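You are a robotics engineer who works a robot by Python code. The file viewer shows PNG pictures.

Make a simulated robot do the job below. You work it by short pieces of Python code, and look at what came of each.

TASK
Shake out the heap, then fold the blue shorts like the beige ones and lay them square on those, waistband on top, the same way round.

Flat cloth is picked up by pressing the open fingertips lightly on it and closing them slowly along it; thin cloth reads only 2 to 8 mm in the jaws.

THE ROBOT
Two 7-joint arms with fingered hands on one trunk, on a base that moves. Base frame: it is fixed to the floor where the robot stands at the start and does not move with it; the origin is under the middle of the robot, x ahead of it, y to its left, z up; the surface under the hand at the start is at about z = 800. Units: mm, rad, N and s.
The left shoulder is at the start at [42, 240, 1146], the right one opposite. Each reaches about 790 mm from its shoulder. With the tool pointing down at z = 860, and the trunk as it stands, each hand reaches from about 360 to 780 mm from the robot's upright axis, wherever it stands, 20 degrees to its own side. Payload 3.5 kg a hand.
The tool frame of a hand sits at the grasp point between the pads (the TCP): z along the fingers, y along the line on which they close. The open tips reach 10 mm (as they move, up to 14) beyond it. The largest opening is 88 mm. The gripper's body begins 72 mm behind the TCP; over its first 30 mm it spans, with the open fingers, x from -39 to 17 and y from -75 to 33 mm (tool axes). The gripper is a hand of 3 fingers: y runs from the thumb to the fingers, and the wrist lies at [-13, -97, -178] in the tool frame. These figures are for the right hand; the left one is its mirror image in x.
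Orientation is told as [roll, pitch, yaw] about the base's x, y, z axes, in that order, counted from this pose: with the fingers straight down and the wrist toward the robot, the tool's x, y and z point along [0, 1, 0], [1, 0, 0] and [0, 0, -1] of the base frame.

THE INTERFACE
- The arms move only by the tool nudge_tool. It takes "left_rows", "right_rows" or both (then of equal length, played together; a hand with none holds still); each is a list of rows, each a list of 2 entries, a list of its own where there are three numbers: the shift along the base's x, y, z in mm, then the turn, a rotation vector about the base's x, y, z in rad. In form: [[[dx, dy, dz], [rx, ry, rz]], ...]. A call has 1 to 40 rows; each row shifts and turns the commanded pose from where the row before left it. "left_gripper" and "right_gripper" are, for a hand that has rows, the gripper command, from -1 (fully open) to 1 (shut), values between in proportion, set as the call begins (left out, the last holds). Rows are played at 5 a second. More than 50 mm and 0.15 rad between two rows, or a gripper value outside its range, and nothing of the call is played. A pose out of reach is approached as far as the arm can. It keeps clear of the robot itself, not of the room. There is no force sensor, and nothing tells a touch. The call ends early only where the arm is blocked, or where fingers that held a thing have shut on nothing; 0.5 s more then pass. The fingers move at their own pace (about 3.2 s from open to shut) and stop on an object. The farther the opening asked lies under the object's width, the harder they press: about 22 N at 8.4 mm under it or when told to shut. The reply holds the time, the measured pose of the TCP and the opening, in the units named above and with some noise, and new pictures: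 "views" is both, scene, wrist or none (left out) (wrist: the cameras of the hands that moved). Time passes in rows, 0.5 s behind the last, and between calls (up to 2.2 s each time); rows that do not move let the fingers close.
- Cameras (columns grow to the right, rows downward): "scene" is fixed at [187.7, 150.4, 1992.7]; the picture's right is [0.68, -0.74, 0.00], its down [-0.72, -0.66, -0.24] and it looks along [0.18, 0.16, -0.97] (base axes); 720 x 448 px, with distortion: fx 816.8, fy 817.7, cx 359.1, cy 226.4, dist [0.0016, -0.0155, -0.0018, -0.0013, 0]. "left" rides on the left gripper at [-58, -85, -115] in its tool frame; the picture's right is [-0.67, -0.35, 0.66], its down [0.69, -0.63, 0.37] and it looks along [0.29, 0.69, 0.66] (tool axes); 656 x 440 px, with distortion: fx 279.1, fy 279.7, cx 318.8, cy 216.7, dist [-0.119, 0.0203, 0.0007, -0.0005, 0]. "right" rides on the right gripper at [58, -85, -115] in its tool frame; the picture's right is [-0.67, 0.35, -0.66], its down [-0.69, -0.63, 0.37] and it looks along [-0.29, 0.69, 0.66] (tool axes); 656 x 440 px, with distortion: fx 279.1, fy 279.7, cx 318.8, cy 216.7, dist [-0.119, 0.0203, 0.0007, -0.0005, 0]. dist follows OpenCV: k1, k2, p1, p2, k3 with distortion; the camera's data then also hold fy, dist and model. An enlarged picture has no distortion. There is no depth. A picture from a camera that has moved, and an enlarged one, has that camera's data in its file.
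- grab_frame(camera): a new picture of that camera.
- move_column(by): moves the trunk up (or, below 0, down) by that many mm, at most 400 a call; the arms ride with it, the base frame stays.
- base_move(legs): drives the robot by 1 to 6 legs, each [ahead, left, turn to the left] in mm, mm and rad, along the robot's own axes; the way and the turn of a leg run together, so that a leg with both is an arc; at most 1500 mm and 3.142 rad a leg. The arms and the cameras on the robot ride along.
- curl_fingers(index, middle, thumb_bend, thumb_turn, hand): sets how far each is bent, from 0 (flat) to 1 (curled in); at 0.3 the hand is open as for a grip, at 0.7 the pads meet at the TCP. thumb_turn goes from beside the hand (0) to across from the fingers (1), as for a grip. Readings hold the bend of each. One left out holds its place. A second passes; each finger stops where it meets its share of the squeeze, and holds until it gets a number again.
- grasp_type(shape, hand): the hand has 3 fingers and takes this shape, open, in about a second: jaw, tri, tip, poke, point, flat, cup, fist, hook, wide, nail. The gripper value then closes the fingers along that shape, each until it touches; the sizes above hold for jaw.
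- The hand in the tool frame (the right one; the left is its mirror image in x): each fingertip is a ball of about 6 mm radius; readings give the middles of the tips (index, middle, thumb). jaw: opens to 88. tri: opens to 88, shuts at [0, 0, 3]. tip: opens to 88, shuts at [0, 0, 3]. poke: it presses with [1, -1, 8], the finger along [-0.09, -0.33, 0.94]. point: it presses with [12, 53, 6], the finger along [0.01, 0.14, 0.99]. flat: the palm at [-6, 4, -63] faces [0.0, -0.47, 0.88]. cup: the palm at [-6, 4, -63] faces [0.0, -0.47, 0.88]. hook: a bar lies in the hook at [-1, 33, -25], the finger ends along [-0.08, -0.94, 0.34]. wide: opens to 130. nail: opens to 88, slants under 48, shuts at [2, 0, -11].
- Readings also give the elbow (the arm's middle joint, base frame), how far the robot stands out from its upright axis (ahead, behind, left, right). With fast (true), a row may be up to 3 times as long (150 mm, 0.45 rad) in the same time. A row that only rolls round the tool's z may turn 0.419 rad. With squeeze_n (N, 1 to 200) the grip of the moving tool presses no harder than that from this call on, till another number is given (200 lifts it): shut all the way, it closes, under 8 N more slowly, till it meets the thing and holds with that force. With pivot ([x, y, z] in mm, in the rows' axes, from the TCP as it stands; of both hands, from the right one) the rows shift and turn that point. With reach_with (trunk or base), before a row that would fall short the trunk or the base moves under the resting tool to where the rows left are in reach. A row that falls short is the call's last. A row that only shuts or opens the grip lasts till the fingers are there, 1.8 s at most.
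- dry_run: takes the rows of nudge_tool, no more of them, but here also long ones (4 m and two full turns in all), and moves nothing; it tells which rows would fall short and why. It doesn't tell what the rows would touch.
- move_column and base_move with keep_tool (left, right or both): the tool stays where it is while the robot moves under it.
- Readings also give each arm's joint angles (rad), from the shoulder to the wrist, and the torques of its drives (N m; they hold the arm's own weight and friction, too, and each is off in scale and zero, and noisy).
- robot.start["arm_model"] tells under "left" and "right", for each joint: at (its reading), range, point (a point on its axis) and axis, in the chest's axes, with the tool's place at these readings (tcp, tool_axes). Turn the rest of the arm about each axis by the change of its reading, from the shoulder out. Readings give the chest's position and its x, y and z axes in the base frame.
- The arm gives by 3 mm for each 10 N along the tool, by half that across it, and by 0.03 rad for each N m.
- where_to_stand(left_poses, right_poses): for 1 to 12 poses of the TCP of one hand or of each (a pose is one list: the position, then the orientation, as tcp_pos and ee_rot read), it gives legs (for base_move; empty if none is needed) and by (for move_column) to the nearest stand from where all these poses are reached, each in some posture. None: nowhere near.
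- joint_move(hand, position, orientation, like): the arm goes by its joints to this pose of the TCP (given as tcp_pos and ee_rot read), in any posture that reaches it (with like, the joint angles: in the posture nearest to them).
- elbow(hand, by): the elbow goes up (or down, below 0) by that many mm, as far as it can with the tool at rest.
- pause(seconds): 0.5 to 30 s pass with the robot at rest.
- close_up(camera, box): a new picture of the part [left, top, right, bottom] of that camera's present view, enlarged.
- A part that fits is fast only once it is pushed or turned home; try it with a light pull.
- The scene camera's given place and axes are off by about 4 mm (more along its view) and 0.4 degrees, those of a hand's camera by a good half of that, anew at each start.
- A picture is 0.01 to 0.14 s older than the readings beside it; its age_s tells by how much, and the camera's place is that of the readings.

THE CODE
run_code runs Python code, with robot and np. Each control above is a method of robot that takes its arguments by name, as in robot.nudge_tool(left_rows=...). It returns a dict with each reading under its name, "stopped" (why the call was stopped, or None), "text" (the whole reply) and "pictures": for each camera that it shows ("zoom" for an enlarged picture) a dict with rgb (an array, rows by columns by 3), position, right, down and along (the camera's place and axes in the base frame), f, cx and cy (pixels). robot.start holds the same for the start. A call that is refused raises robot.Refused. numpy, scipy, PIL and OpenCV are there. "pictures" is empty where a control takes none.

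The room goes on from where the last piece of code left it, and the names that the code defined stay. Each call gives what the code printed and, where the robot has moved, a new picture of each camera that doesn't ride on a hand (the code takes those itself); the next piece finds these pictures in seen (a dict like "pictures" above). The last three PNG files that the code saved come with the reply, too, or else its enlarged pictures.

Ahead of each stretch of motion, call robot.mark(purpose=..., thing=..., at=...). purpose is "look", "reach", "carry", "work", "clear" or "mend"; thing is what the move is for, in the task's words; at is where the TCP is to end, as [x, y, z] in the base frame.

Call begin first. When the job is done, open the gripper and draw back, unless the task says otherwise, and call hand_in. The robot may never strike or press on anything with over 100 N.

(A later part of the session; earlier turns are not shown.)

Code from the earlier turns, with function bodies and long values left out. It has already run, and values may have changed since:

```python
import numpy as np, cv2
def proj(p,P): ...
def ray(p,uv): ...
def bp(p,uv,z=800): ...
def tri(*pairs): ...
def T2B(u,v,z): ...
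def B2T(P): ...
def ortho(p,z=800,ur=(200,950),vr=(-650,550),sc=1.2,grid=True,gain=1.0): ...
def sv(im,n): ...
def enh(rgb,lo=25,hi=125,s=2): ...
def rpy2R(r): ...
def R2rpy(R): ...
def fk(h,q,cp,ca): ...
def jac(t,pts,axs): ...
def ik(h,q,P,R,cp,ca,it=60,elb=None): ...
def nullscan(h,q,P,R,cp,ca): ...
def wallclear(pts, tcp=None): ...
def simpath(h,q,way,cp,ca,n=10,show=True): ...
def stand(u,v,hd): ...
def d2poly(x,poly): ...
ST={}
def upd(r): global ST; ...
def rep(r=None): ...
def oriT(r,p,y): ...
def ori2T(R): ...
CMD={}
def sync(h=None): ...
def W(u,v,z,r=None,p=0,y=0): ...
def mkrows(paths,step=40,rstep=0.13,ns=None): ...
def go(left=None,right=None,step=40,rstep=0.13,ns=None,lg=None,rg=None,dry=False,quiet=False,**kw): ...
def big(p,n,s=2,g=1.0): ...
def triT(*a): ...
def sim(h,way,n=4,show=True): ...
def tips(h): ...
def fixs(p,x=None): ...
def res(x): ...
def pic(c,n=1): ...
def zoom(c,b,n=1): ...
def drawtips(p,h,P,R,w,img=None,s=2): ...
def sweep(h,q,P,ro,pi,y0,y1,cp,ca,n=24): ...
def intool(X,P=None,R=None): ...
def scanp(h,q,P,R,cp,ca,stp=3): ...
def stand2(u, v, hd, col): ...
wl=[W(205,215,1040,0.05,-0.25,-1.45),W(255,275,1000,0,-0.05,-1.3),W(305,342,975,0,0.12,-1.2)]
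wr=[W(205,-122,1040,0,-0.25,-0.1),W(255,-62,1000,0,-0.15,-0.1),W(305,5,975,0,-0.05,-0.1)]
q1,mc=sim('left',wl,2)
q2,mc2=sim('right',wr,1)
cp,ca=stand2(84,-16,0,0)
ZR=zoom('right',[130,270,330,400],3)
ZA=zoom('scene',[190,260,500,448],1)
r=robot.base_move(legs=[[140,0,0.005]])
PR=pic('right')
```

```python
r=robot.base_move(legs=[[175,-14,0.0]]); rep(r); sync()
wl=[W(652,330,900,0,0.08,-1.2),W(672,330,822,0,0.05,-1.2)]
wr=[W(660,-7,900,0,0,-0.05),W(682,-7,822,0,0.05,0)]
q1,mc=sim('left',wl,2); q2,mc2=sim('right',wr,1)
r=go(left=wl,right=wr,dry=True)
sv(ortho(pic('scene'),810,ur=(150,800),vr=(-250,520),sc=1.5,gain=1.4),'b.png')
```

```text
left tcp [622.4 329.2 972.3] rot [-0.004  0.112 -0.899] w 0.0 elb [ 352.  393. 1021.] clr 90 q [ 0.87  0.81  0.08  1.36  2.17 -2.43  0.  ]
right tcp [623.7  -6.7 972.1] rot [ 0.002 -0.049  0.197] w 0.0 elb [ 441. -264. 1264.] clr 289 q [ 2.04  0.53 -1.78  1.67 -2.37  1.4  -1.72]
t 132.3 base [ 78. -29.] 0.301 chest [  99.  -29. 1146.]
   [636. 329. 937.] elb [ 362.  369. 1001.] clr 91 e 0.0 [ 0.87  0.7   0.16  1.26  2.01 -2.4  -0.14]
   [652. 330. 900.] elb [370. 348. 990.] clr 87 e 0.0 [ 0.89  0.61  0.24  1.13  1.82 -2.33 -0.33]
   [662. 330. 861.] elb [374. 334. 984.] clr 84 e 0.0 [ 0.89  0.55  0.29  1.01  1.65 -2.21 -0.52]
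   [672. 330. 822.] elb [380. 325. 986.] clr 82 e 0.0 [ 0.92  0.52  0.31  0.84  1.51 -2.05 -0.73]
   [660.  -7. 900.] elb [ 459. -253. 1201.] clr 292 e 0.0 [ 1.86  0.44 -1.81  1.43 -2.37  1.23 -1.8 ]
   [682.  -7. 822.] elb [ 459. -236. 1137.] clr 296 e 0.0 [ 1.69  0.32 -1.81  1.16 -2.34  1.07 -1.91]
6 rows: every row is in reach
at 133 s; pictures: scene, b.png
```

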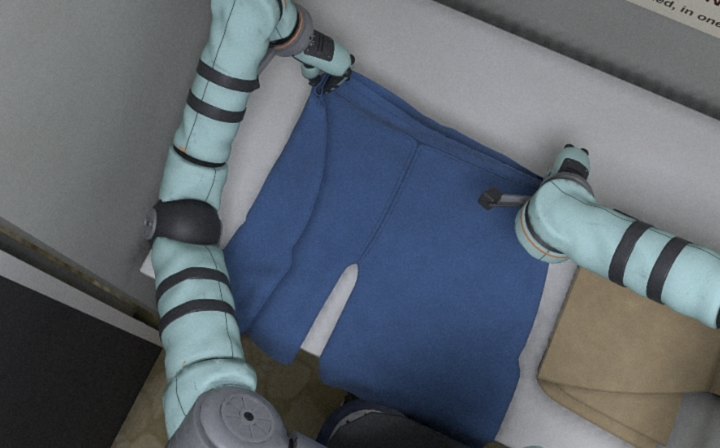

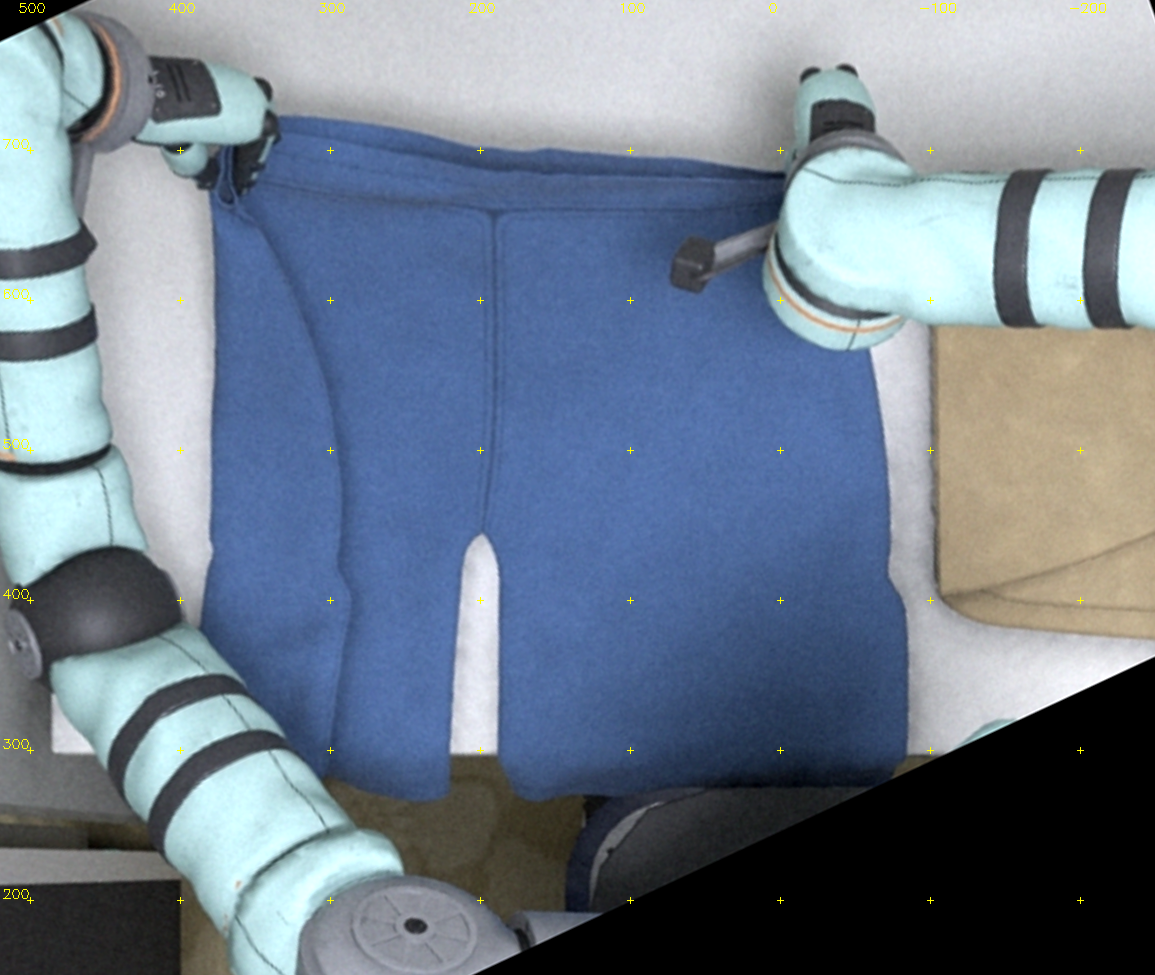

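```python
wl=[W(656,330,900,0,0.08,-1.2),W(685,330,826,0.05,0.05,-1.2)]
wr=[W(668,-7,900,0,0,-0.05),W(700,-7,822,0,0.05,0)]
q1,mc=sim('left',wl,1); q2,mc2=sim('right',wr,1)
r=go(left=wl,right=wr,dry=True)
if 'every row' in r['text']:
    go(left=wl,right=wr,step=20)
    robot.mark(purpose='clear',thing='blue shorts',at=list(T2B(640,-30,920)))
    go(right=[W(700,-7,822)],ns=[1],rg=0.0,quiet=True)
    go(right=[W(700,-10,860),W(620,-40,930,0,-0.1,0.5)],step=30,rg=-0.3)
    PS=pic('scene',2); sv(ortho(PS,808,ur=(200,800),vr=(-250,520),sc=1.8,gain=1.4),'b.png')
    big(pic('right'),'a.png',g=1.4)
```

```text
[656. 330. 900.] elb [374. 343. 993.] clr 87 e 0.0 [ 0.9   0.59  0.25  1.1   1.79 -2.34 -0.34]
   [685. 330. 826.] elb [385. 320. 990.] clr 85 e 0.0 [ 0.94  0.51  0.34  0.82  1.44 -2.   -0.8 ]
   [668.  -7. 900.] elb [ 459. -251. 1198.] clr 293 e 0.0 [ 1.86  0.43 -1.8   1.39 -2.36  1.22 -1.83]
   [700.  -7. 822.] elb [ 458. -228. 1129.] clr 299 e 0.0 [ 1.67  0.29 -1.8   1.04 -2.29  1.04 -2.  ]
6 rows: every row is in reach
left tcp [682.6 330.4 827.1] rot [ 0.054  0.045 -0.899] w 0.0 elb [375. 331. 989.] clr 86 q [ 0.91  0.55  0.24  0.86  1.52 -1.97 -0.76]
right tcp [698.2  -6.6 823.8] rot [-0.002  0.049  0.297] w 0.0 elb [ 454. -229. 1135.] clr 298 q [ 1.68  0.3  -1.81  1.07 -2.29  1.04 -1.98]
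t 136.6 base [ 78. -29.] 0.303 chest [  97.  -29. 1146.]
["left joints allow a turn about the tool's z of: [0.349, -3.316]", "right joints allow a turn about the tool's z of: [0.698, -0.698]"]
["right joints allow a turn about the tool's z of: [0.698, -0.698]"]
left tcp [683.2 330.  826.1] rot [ 0.051  0.054 -0.906] w 0.0 elb [377. 329. 991.] clr 87 q [ 0.92  0.55  0.24  0.85  1.52 -1.97 -0.77]
right tcp [618.3 -39.9 930.6] rot [-0.002 -0.105  0.799] w 56.2 elb [ 437. -353. 1224.] clr 206 q [ 1.84  0.78 -1.78  1.84 -2.52  0.88 -1.98]
t 139.8 base [ 78. -29.] 0.301 chest [  97.  -29. 1147.]
["right joints allow a turn about the tool's z of: [2.967, -0.349]"]
at 140 s; pictures: scene, b.png, a.png
```

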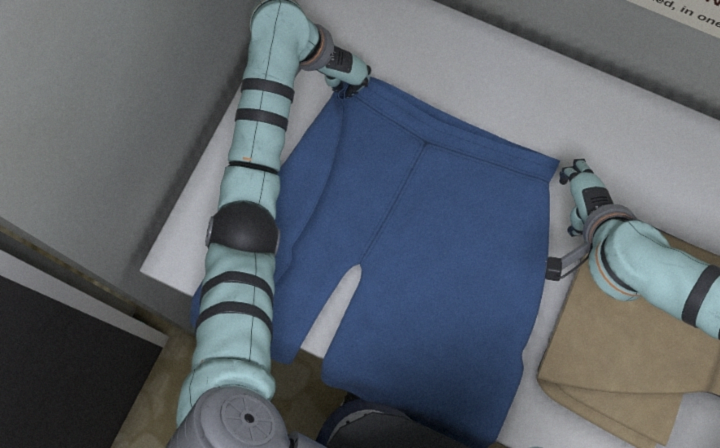

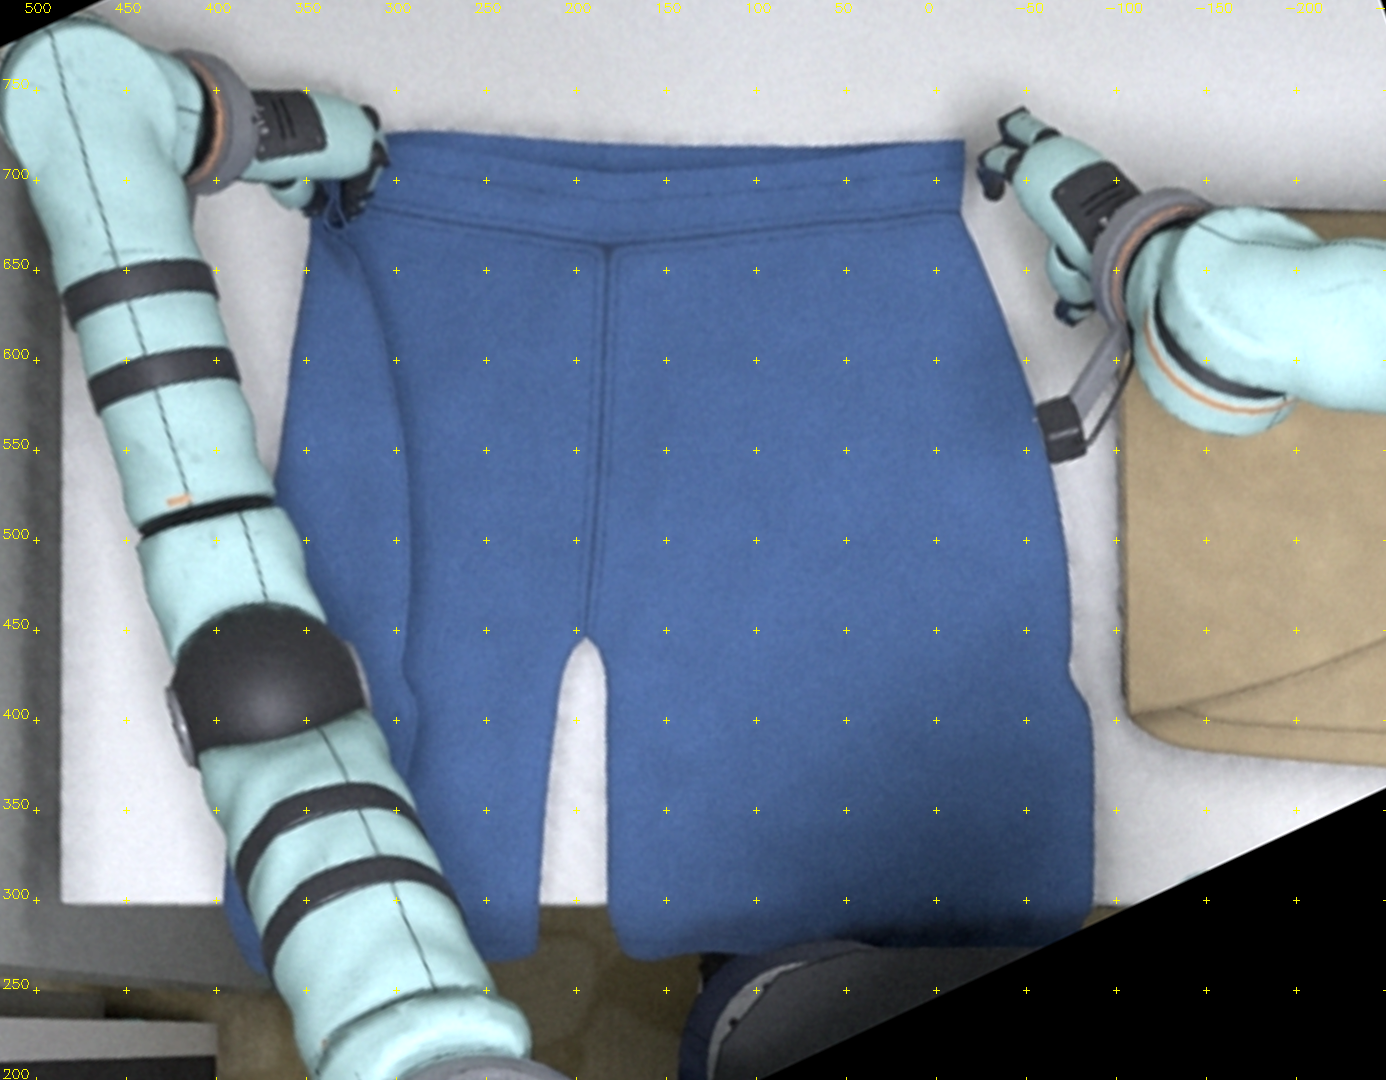

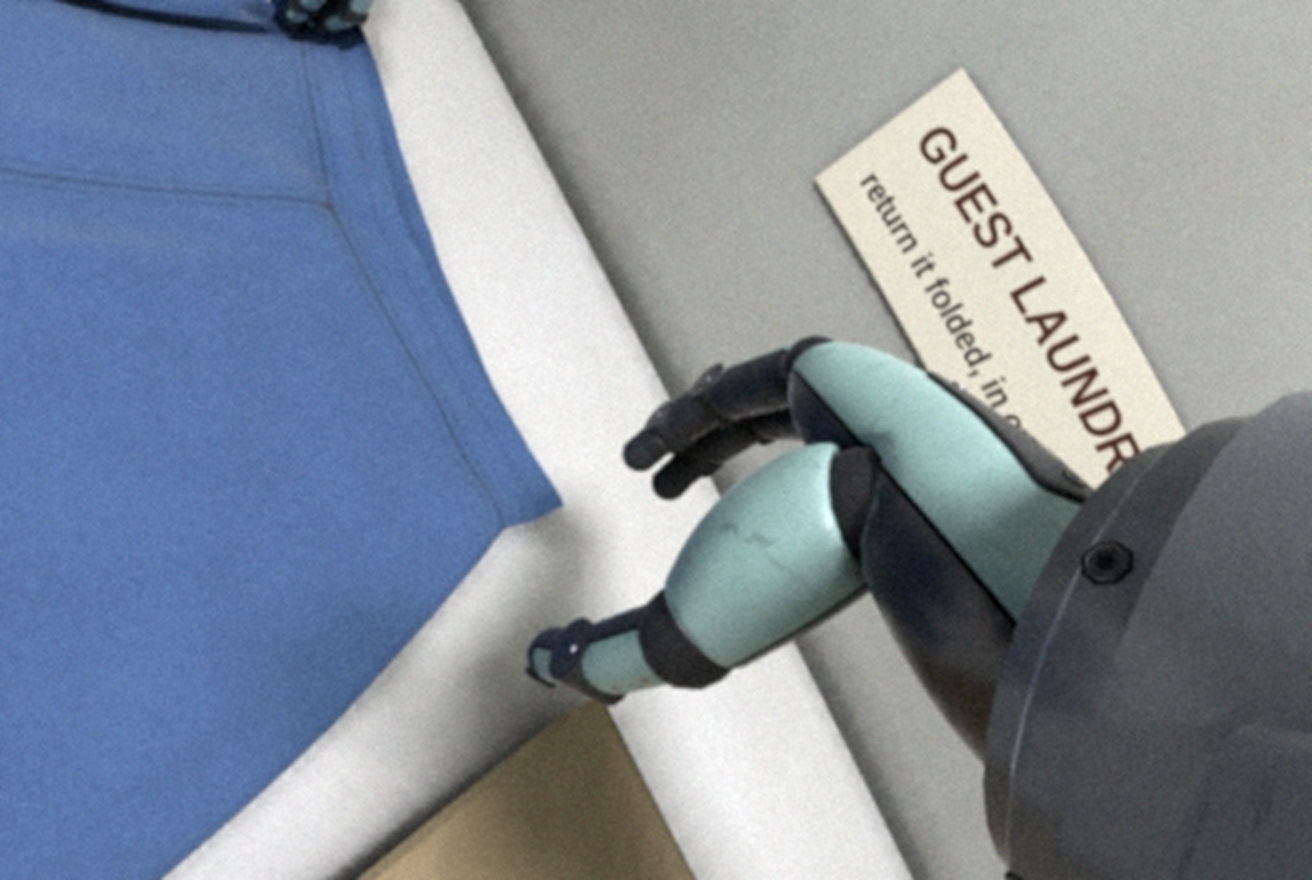

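```python
def segd(a,b,c,d):
    t=np.linspace(0,1,12)[:,None]; A=a+(b-a)*t; B=c+(d-c)*t
    return np.min(np.linalg.norm(A[:,None]-B[None],axis=-1))
def caps(h,q,cp,ca):
    t,R,pts,_=fk(h,q,cp,ca); sg=1 if h=='right' else -1
    L=lambda x,y,z:t+R@np.array([sg*x,y,z])
    return [(pts[1],pts[3],52),(pts[3],pts[4],48),(pts[4],pts[5],44),(pts[5],pts[6],50),(pts[6],L(-11,-25,-100),42),(L(-8,-20,-90),L(-4,20,-65),25),(L(0,40,-40),L(0,30,0),18),(L(0,-45,-50),L(0,-30,0),15),(L(58,-85,-115),L(58,-85,-115),24)]
def armgap(ql,qr,cp,ca):
    return min(segd(a,b,c,d)-r1-r2 for a,b,r1 in caps('left',ql,cp,ca) for c,d,r2 in caps('right',qr,cp,ca))
cp,ca=ST['chest position'],ST['chest axes']
wr=[W(480,60,920,0,-0.1,1.1),W(385,200,890,0,-0.1,1.57),W(365,290,870,0,-0.1,1.57),W(365,292,818,0,-0.1,1.57)]
qr,mc=sim('right',wr,1)
for k,q,pts in nullscan('left',ST['left_joint angles'],*CMD['left'],cp,ca):
    if abs(k)<=14 and k%2==0: print(k,np.round(B2T(pts[3])),round(wallclear(pts)),round(armgap(q,qr,cp,ca)))
r=go(right=wr,dry=True)
```

```text
[480.  60. 920.] elb [ 451. -301. 1222.] clr 259 e 0.0 [ 1.88  0.61 -1.77  2.01 -2.51  0.68 -2.11]
   [385. 200. 890.] elb [ 432. -150. 1217.] clr 324 e 0.0 [ 2.02  0.12 -1.83  1.66 -2.12  0.33 -2.37]
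   [365. 290. 870.] elb [ 380.  -62. 1198.] clr 285 e 0.0 [ 2.1  -0.22 -1.88  1.26 -1.57  0.24 -2.71]
   [365. 292. 818.] elb [ 373.  -52. 1157.] clr 283 e 0.0 [ 1.99 -0.31 -1.98  1.14 -1.59  0.17 -2.69]
-14 [ 427.  241. 1027.] 85 -18
-12 [ 421.  249. 1017.] 85 -21
-10 [ 414.  259. 1008.] 85 -21
-8 [ 408.  270. 1000.] 85 -19
-6 [401. 283. 995.] 85 -14
-4 [394. 298. 993.] 85 -5
-2 [388. 313. 993.] 85 2
2 [ 378.  342. 1002.] 85 28
4 [ 375.  356. 1010.] 85 43
6 [ 373.  367. 1020.] 85 58
8 [ 372.  377. 1032.] 85 73
10 [ 373.  385. 1045.] 85 85
12 [ 374.  390. 1058.] 82 94
14 [ 377.  393. 1071.] 79 102
15 rows: right hand would fall short: row 12, 13 (row 12: the arm would meet the robot's body; short by 18.0 mm and 0.0 rad; another posture of the arm reaches the last pose; with reach_with the robot looks for a place from which the rows are in reach)
at 140 s; pictures: scene
```

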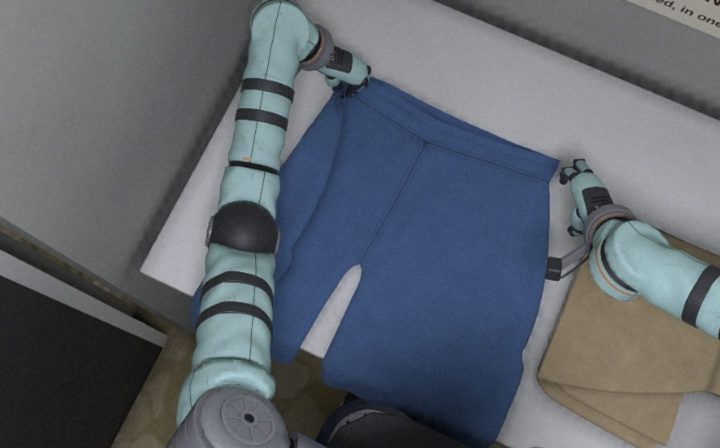

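```python
robot.mark(purpose='reach',thing='left side seam of the blue shorts',at=list(T2B(372,290,815)))
r=robot.elbow(hand='left',by=45); rep(r)
for u,p,y in [(365,-0.1,1.57),(365,-0.25,1.57),(380,-0.1,1.57),(380,-0.15,1.75),(400,-0.1,1.57)]:
    wr=[W(480,60,910,0,p,1.1),W(u+20,200,875,0,p,y),W(u,288,850,0,p,y),W(u,290,816,0,p,y)]
    qr,mc=sim('right',wr,3,False); print(u,p,y,np.round(qr,2),round(armgap(ST['left_joint angles'],qr,cp,ca)))
    r=go(right=wr,dry=True)
```

```text
left tcp [683.1 330.1 827.1] rot [ 0.052  0.056 -0.906] w 0.0 elb [ 366.  387. 1035.] clr 87 q [ 0.96  0.86 -0.5   0.86  2.04 -1.56 -0.84]
right tcp [618.1 -39.8 930.9] rot [-0.002 -0.105  0.798] w 56.2 elb [ 437. -353. 1224.] clr 206 q [ 1.84  0.79 -1.78  1.84 -2.51  0.89 -1.98]
t 141.0 base [ 78. -29.] 0.301 chest [  97.  -29. 1146.]
365 -0.1 1.57 [ 1.96 -0.3  -1.96  1.15 -1.68  0.2  -2.66] 83
14 rows: every row is in reach
365 -0.25 1.57 [ 1.78 -0.2  -1.86  1.25 -2.51  0.23 -2.09] 97
14 rows: every row is in reach
380 -0.1 1.57 [ 1.95 -0.29 -1.97  1.1  -1.41  0.2  -2.94] 86
14 rows: right hand would fall short: row 14 (row 14: the arm would meet the robot's body; short by 26.0 mm and 0.0 rad; another posture of the arm reaches the last pose; with reach_with the robot looks for a place from which the rows are in reach)
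380 -0.15 1.75 [ 2.13 -0.4  -2.26  1.02 -2.05 -0.34 -1.81] 90
14 rows: right hand would fall short: row 11, 12, 13 (row 11: the arm would meet the robot's body; short by 21.0 mm and 0.0 rad; another posture of the arm reaches the last pose; with reach_with the robot looks for a place from which the rows are in reach)
400 -0.1 1.57 [ 1.77 -0.24 -1.79  1.03 -1.57  0.4  -3.  ] 90
13 rows: right hand would fall short: row 12, 13 (row 12: the arm would meet the robot's body; short by 17.0 mm and 0.0 rad; another posture of the arm reaches the last pose; with reach_with the robot looks for a place from which the rows are in reach)
at 141 s; pictures: scene
```

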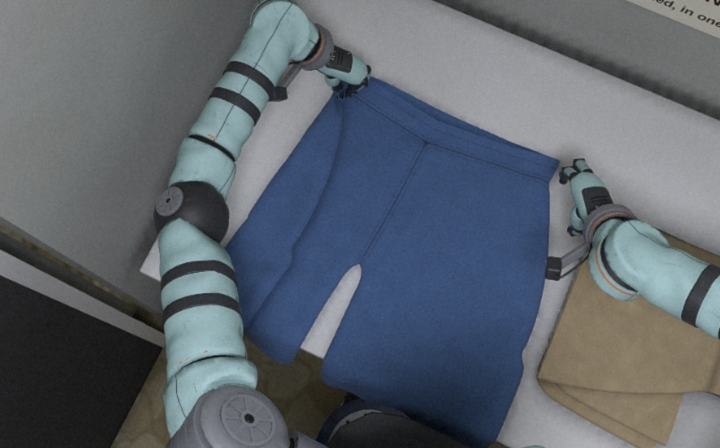

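```python
go(right=[W(480,60,910,0,-0.25,1.1),W(400,170,885,0,-0.25,1.5)],step=40,quiet=True)
PRa=pic('right',3)
go(right=[W(368,255,862,0,-0.25,1.57)],step=35)
PRb=pic('right',3); big(PRa,'a.png',g=1.7); big(PRb,'b.png',g=1.7)
```

```text
["right joints allow a turn about the tool's z of: [0.175, -0.698]"]
left tcp [683.1 329.5 827.1] rot [ 0.051  0.054 -0.906] w 0.0 elb [ 366.  386. 1035.] clr 88 q [ 0.96  0.85 -0.5   0.86  2.03 -1.56 -0.84]
right tcp [367.7 255.5 862.4] rot [ 0.003 -0.25   1.868] w 56.2 elb [ 428. -134. 1146.] clr 328 q [ 1.8  -0.   -1.75  1.52 -2.51  0.37 -2.2 ]
t 145.0 base [ 78. -29.] 0.301 chest [  97.  -28. 1146.]
["right joints allow a turn about the tool's z of: [0.349, -0.175]"]
at 145 s; pictures: scene, a.png, b.png
```

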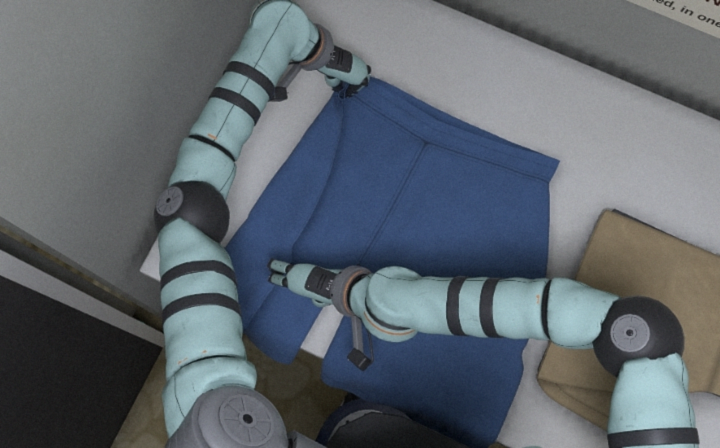

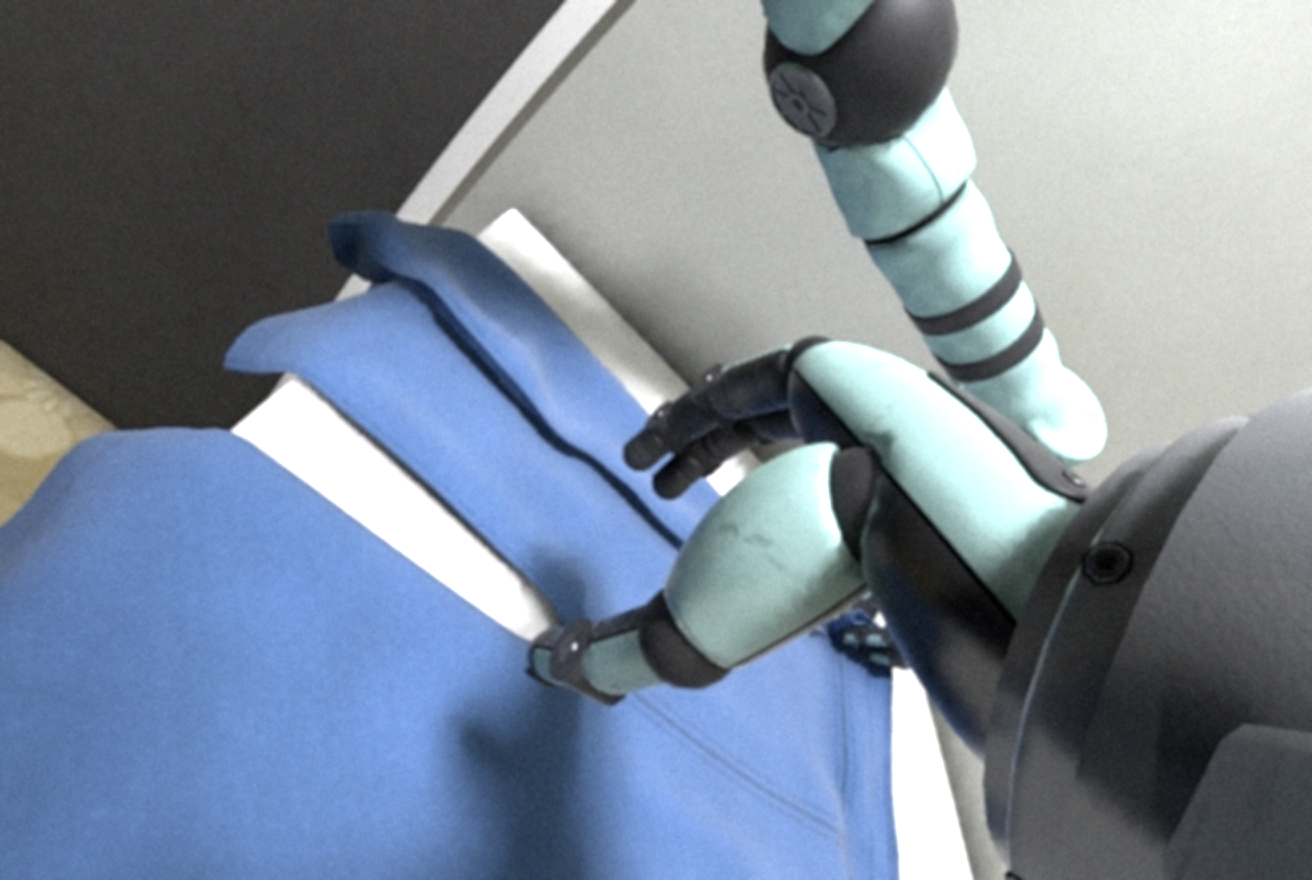

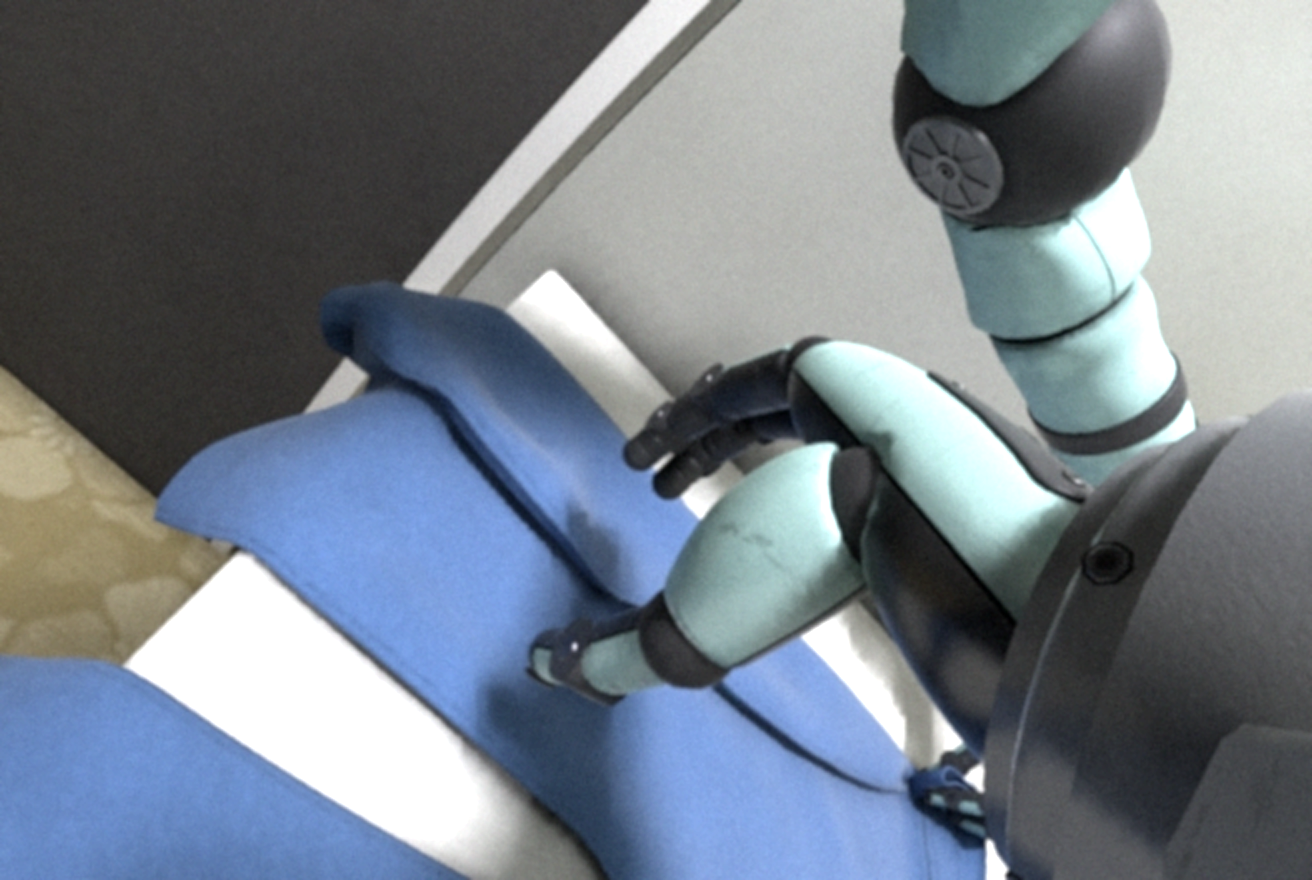

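```python
h2=lambda *a:np.array(a)/2
print('table corner',triT((PRa,h2(513,209)),(PRb,h2(552,270))))
print('edge at right leg',triT((PRa,h2(231,431)),(PRb,h2(124,665))))
print('left inner hem corner',triT((PRa,h2(224,367)),(PRb,h2(155,518))))
ZR=zoom('right',[190,170,350,320],4); sv(enh(ZR['rgb'],10,130),'a.png')
PS=pic('scene'); ZS=zoom('scene',[235,215,335,345],4); sv(ortho(ZS,815,ur=(240,460),vr=(200,420),sc=5,gain=1.8),'b.png')
sv(ortho(ZR,815,ur=(240,460),vr=(200,420),sc=5,gain=1.8),'c.png')
```

```text
table corner (array([301.2, 484.9, 801.9]), [0.1, 0.1])
edge at right leg (array([300. , 186.8, 802. ]), [0.2, 0.2])
left inner hem corner (array([274. , 229.5, 772.1]), [0.3, 0.3])
at 145 s; pictures: a.png, b.png, c.png
```

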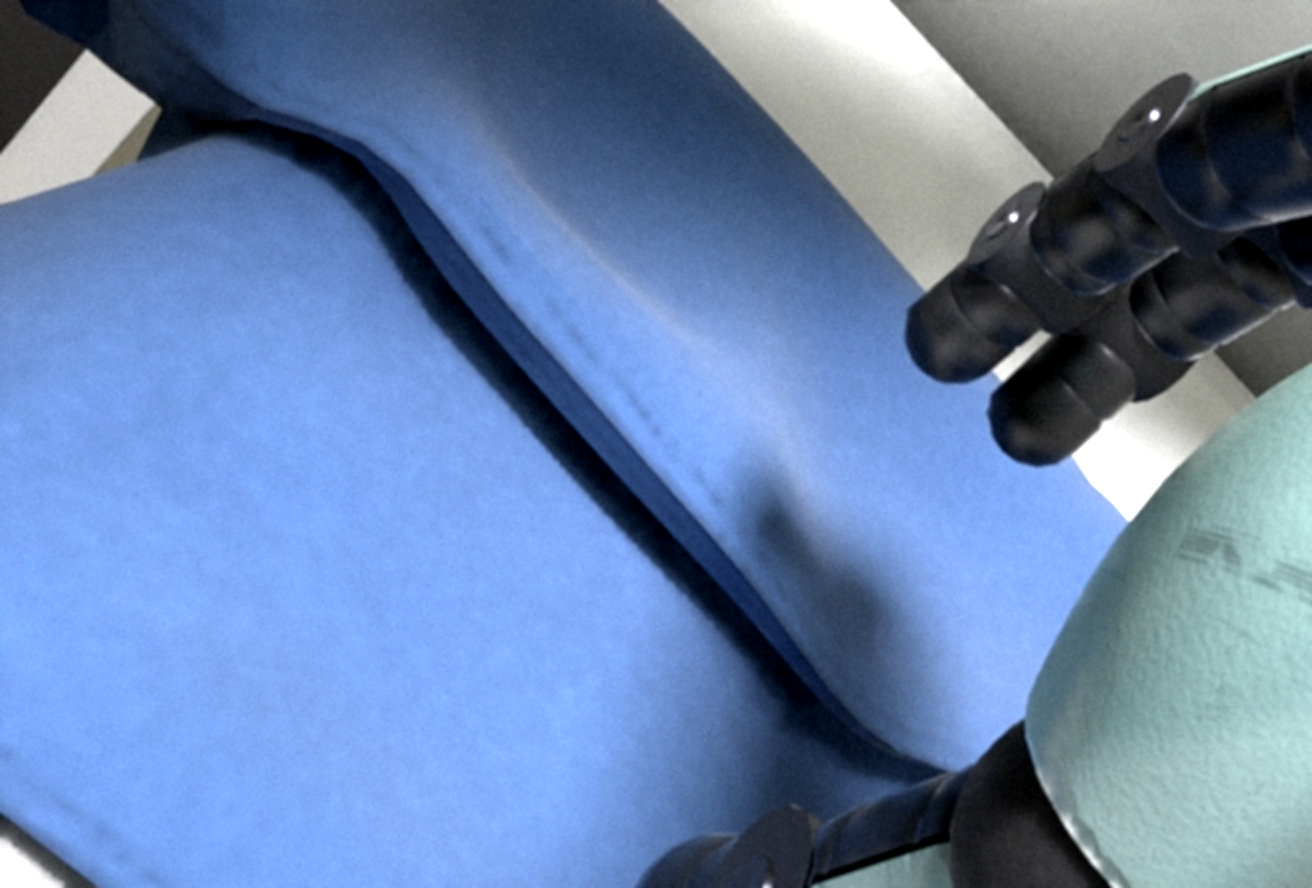

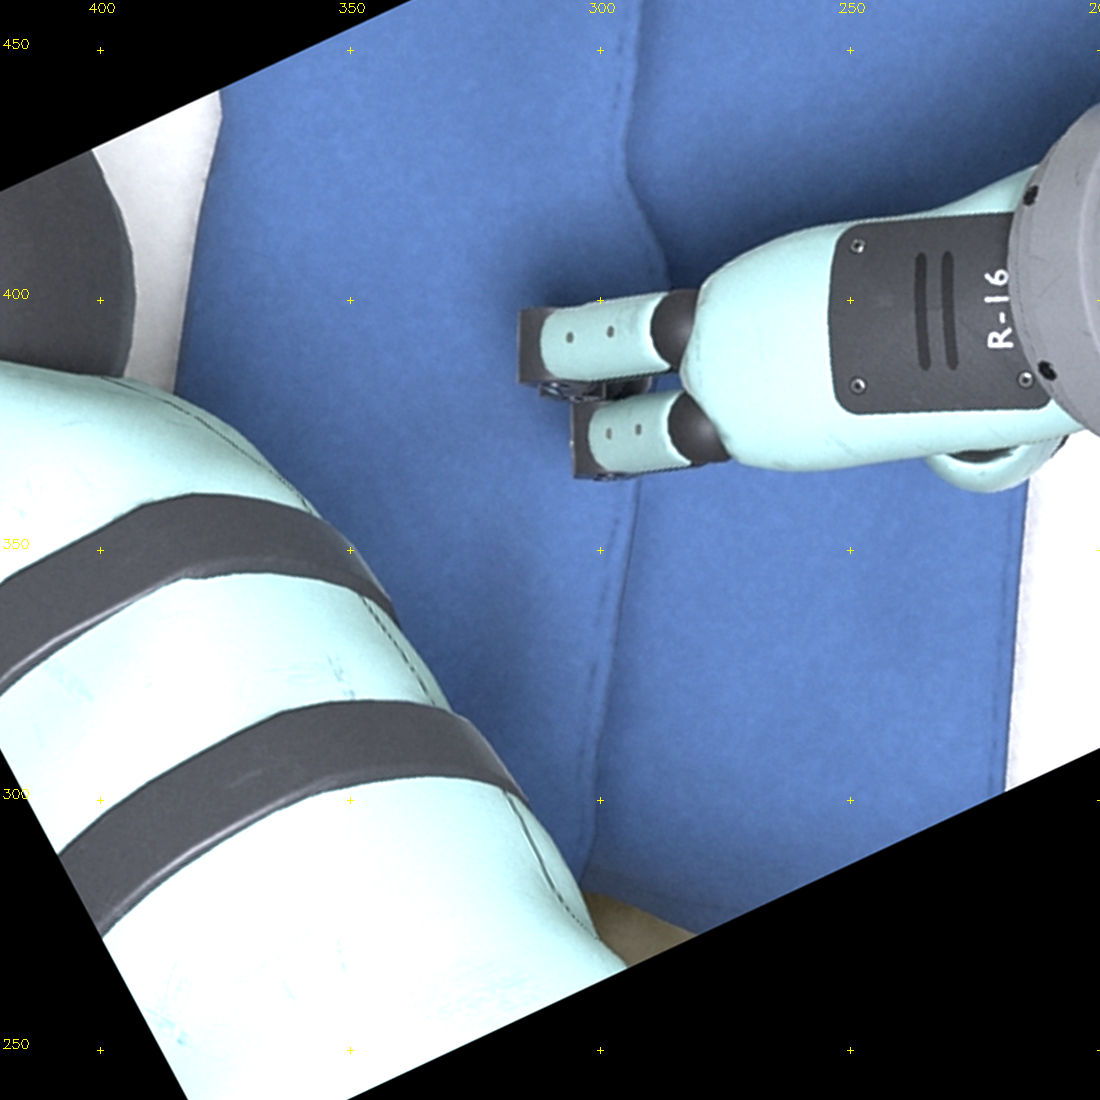

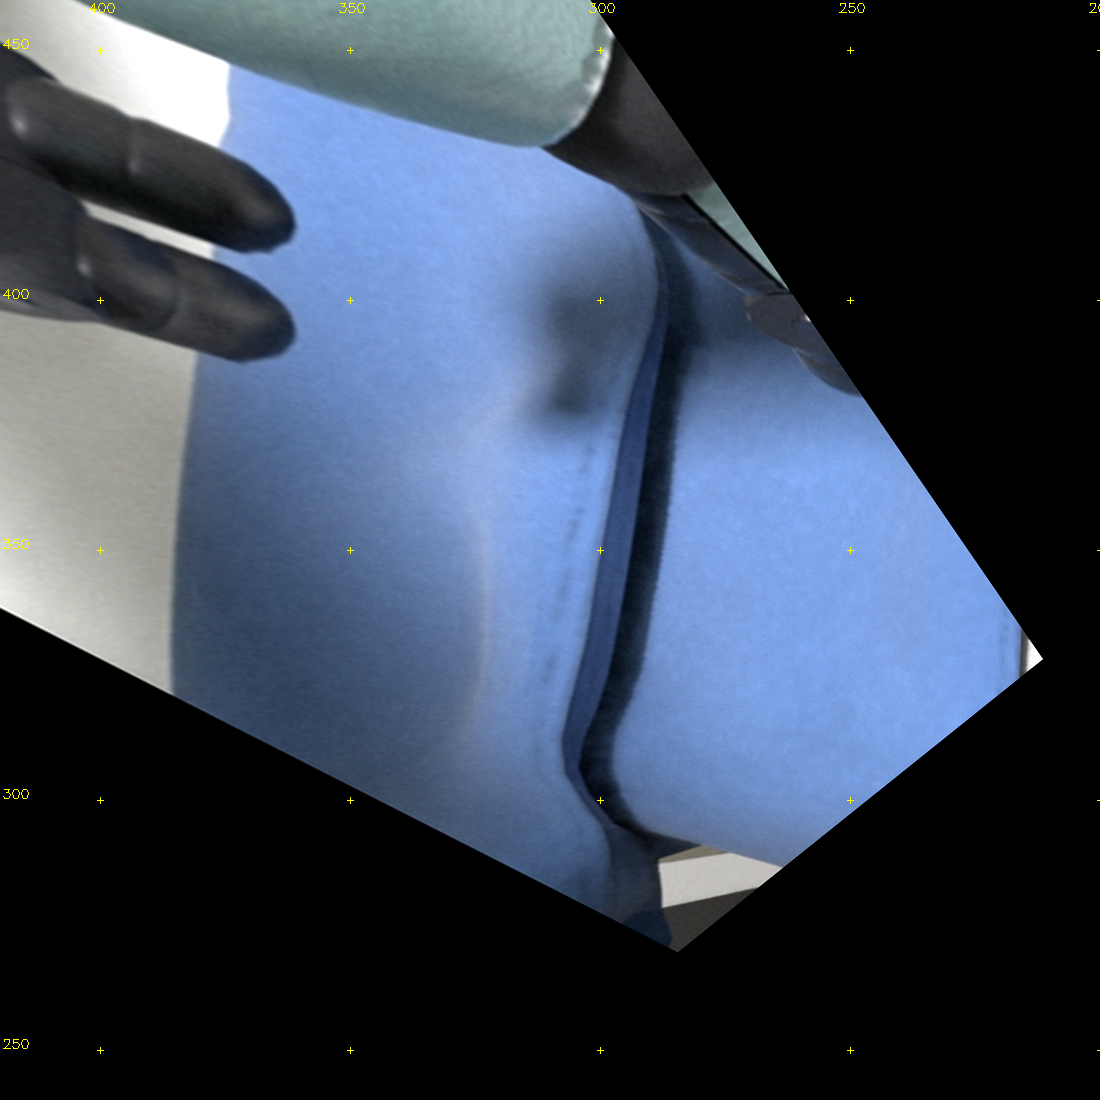

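```python
print(ST['right_fingertips'])
R=oriT(0,-0.25,1.57)
for t in ST['right_fingertips']: print(np.round(B2T(R@np.array(t)),1))
wr=[W(362,300,850,0,-0.25,1.57),W(362,308,830,0,-0.25,1.57)]
qr,mc=sim('right',wr,1); print(armgap(ST['left_joint angles'],qr,cp,ca))
r=go(right=wr+[W(362,308,822)],dry=True)
```

```text
[[5.5, 33.6, 3.2], [-9.1, 34.2, 2.5], [-0.2, -35.3, 3.2]]
[-5.5 33.4  5.2]
[ 9.1 33.7  6. ]
[  0.2 -33.4 -11.8]
   [362. 300. 850.] elb [ 400.  -86. 1141.] clr 293 e 0.0 [ 1.86 -0.19 -1.81  1.28 -2.35  0.26 -2.21]
   [362. 308. 830.] elb [ 391.  -75. 1126.] clr 285 e 0.0 [ 1.82 -0.25 -1.85  1.19 -2.32  0.22 -2.22]
74.34550010263686
4 rows: every row is in reach
at 145 s; pictures: scene
```

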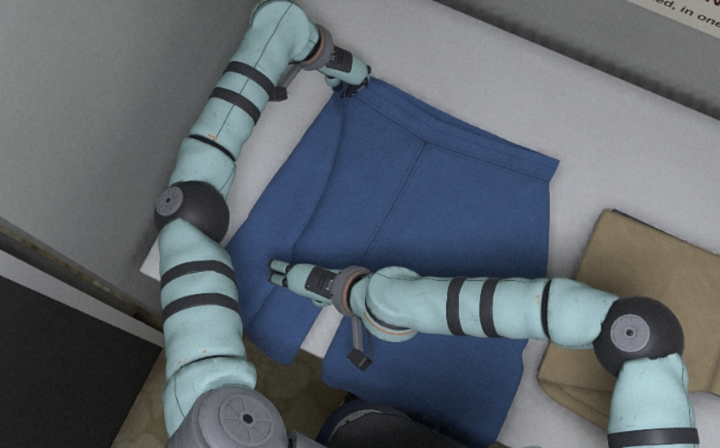

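```python
go(right=[W(362,298,848,0,-0.25,1.57),W(362,307,826,0,-0.25,1.57)],step=[25,12],rg=-0.08)
print([np.round(B2T(t),1) for t in tips('right')])
ZR=zoom('right',[220,190,400,370],2); sv(enh(ZR['rgb'],10,130),'a.png')
```

```text
left tcp [682.9 330.  827. ] rot [ 0.051  0.054 -0.906] w 0.0 elb [ 366.  386. 1035.] clr 87 q [ 0.96  0.85 -0.5   0.86  2.03 -1.56 -0.84]
right tcp [360.8 307.7 826.4] rot [ 0.002 -0.25   1.868] w 48.6 elb [ 396. -100. 1079.] clr 287 q [ 1.6  -0.2  -1.65  1.21 -2.26  0.42 -2.7 ]
t 147.2 base [ 78. -29.] 0.303 chest [  96.  -28. 1147.]
["right joints allow a turn about the tool's z of: [0.349, 0.0]"]
[array([356.3, 336.4, 831.5]), array([369.7, 338.4, 830.7]), array([360.7, 278.8, 815.3])]
at 147 s; pictures: scene, a.png
```

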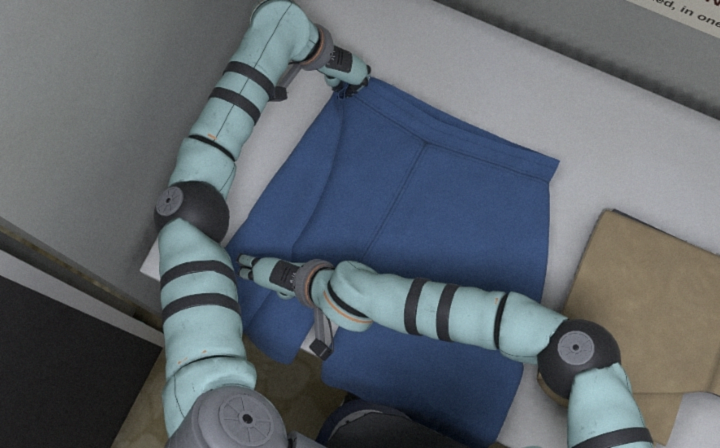

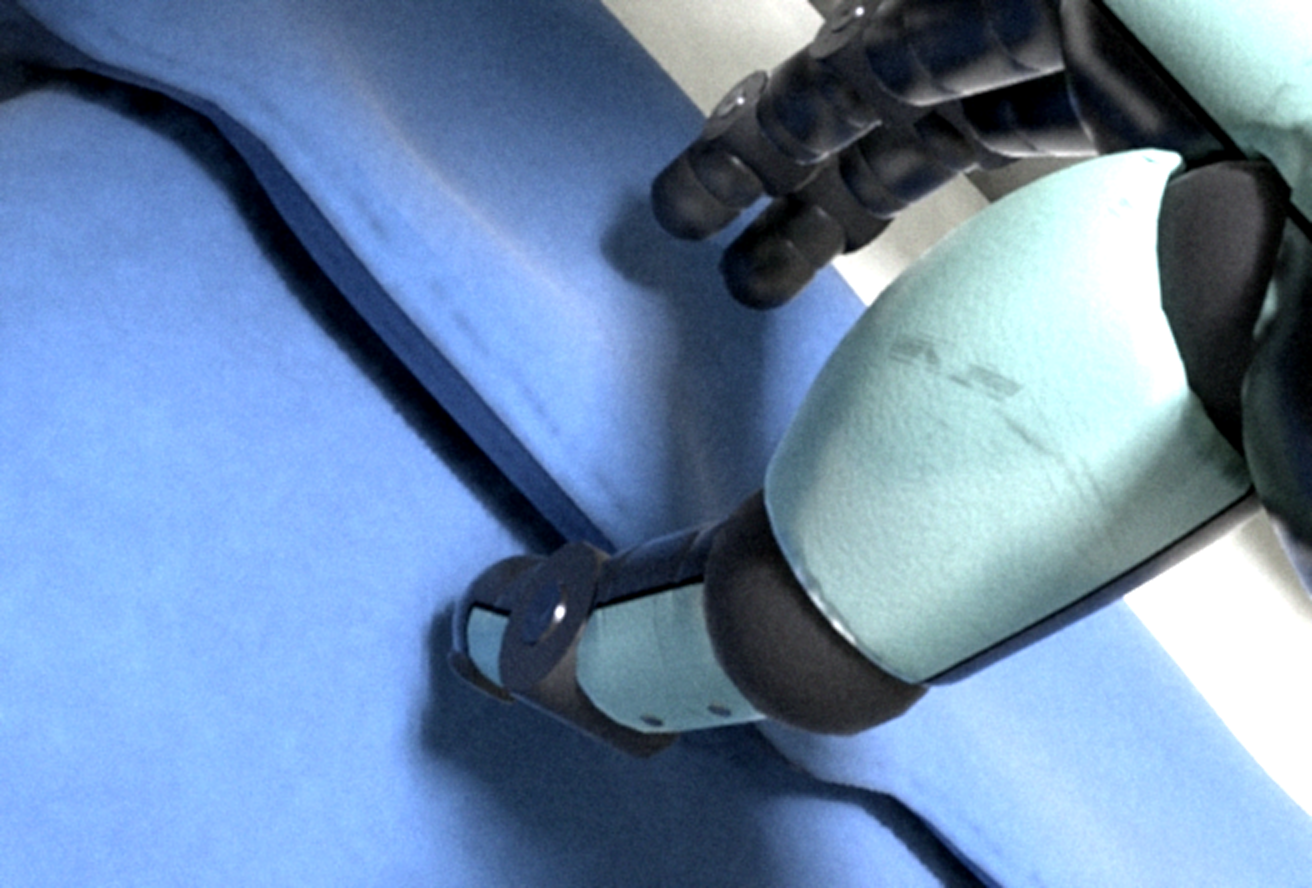

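```python
go(right=[W(362,307,819.5),W(362,307,819.5)],ns=[9,1],rg=1)
print(ST['right_bend'],[np.round(B2T(t),1) for t in tips('right')])
ZR=zoom('right',[220,190,400,370],2); sv(enh(ZR['rgb'],10,130),'a.png')
```

```text
left tcp [682.9 329.9 827.1] rot [ 0.051  0.054 -0.906] w 0.0 elb [ 367.  386. 1035.] clr 87 q [ 0.96  0.85 -0.5   0.86  2.03 -1.56 -0.84]
right tcp [360.6 307.2 820.5] rot [ 0.002 -0.251  1.868] w 0.0 elb [ 394. -100. 1075.] clr 288 q [ 1.59 -0.21 -1.66  1.19 -2.26  0.41 -2.7 ]
t 151.6 base [ 78. -29.] 0.303 chest [  96.  -28. 1147.]
["right joints allow a turn about the tool's z of: [0.349, 0.0]"]
[0.72, 0.71, 0.7, 1.0] [array([355.9, 306.1, 817.9]), array([369.8, 308.3, 816.7]), array([362.8, 308.7, 818.3])]
at 152 s; pictures: scene, a.png
```

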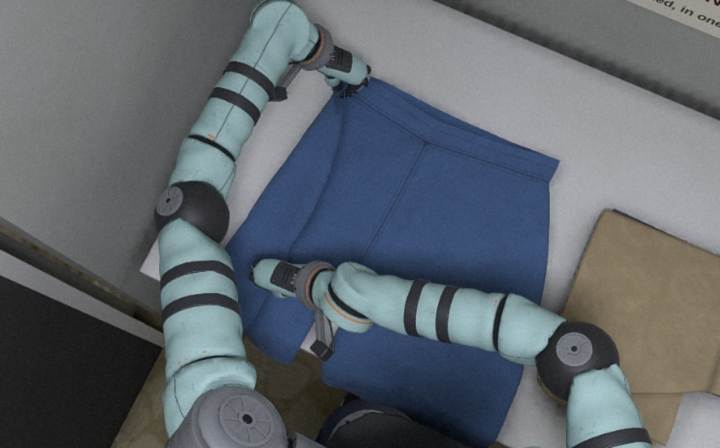

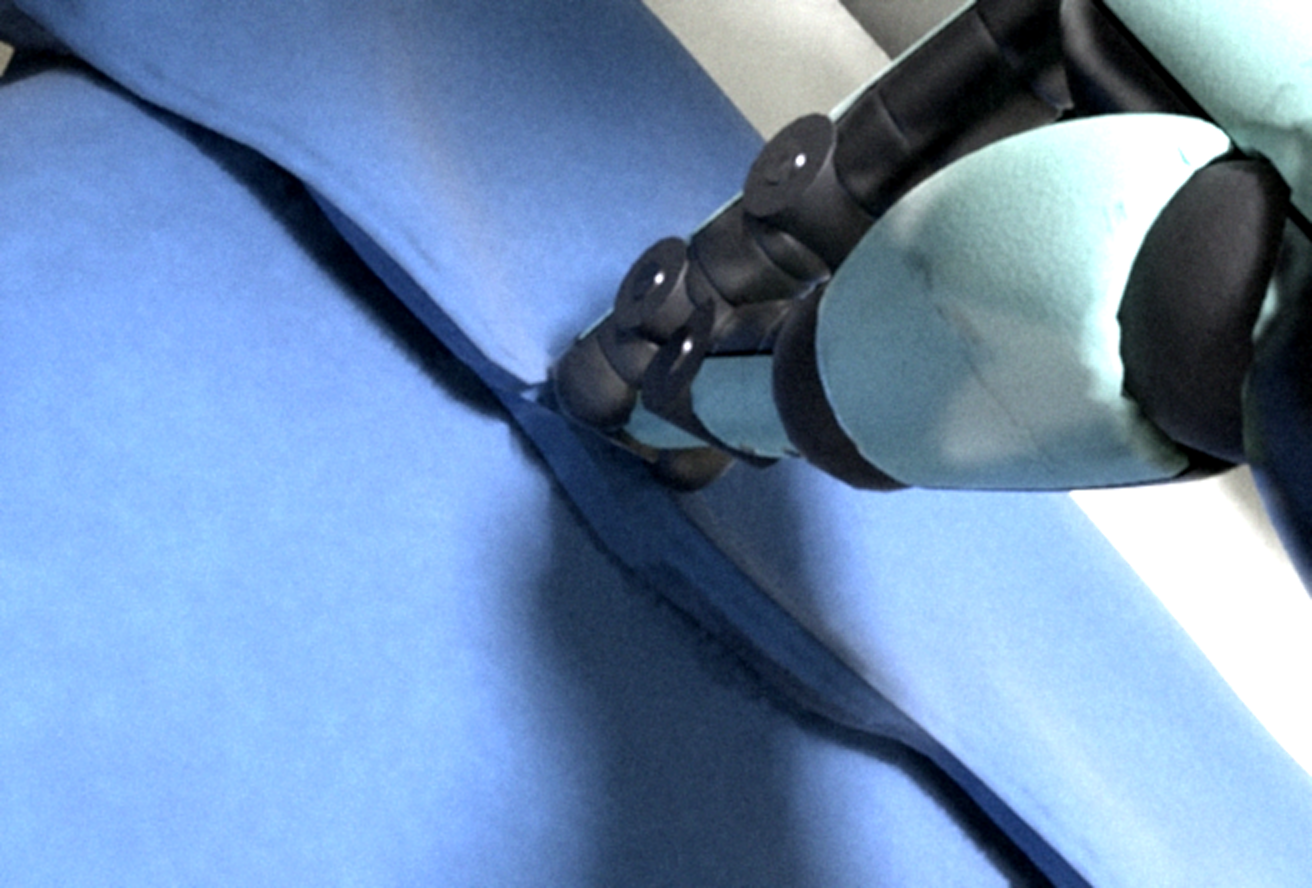

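```python
robot.mark(purpose='mend',thing='left side seam of the blue shorts',at=list(T2B(362,320,822)))
r=go(right=[W(362,304,828),W(362,304,822),W(362,328,822)],step=10,dry=True)
go(right=[W(362,304,830),W(362,304,830)],ns=[2,1],rg=-0.08)
print([np.round(B2T(t),1) for t in tips('right')])
ZR=zoom('right',[220,190,400,370],2); sv(enh(ZR['rgb'],10,130),'a.png')
sv(ortho(ZR,815,ur=(280,440),vr=(240,400),sc=6,gain=1.8),'c.png')
```

```text
5 rows: right hand would fall short: row 4 (row 4: the arm would meet the robot's body; short by 8.0 mm and 0.0 rad; the last pose is in reach with the trunk moved by -50.0 mm; with reach_with the robot looks for a place from which the rows are in reach)
left tcp [682.9 330.  827. ] rot [ 0.051  0.054 -0.906] w 0.0 elb [ 366.  386. 1035.] clr 87 q [ 0.96  0.85 -0.5   0.86  2.03 -1.56 -0.84]
right tcp [361.  303.9 831. ] rot [ 0.002 -0.25   1.868] w 42.6 elb [ 399. -104. 1081.] clr 291 q [ 1.61 -0.18 -1.64  1.24 -2.28  0.44 -2.69]
t 152.6 base [ 78. -29.] 0.301 chest [  96.  -28. 1147.]
["right joints allow a turn about the tool's z of: [0.349, 0.0]"]
[array([355.9, 332.7, 835.4]), array([370.4, 333. , 834.9]), array([361.2, 276.6, 822.2])]
at 153 s; pictures: scene, a.png, c.png
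```

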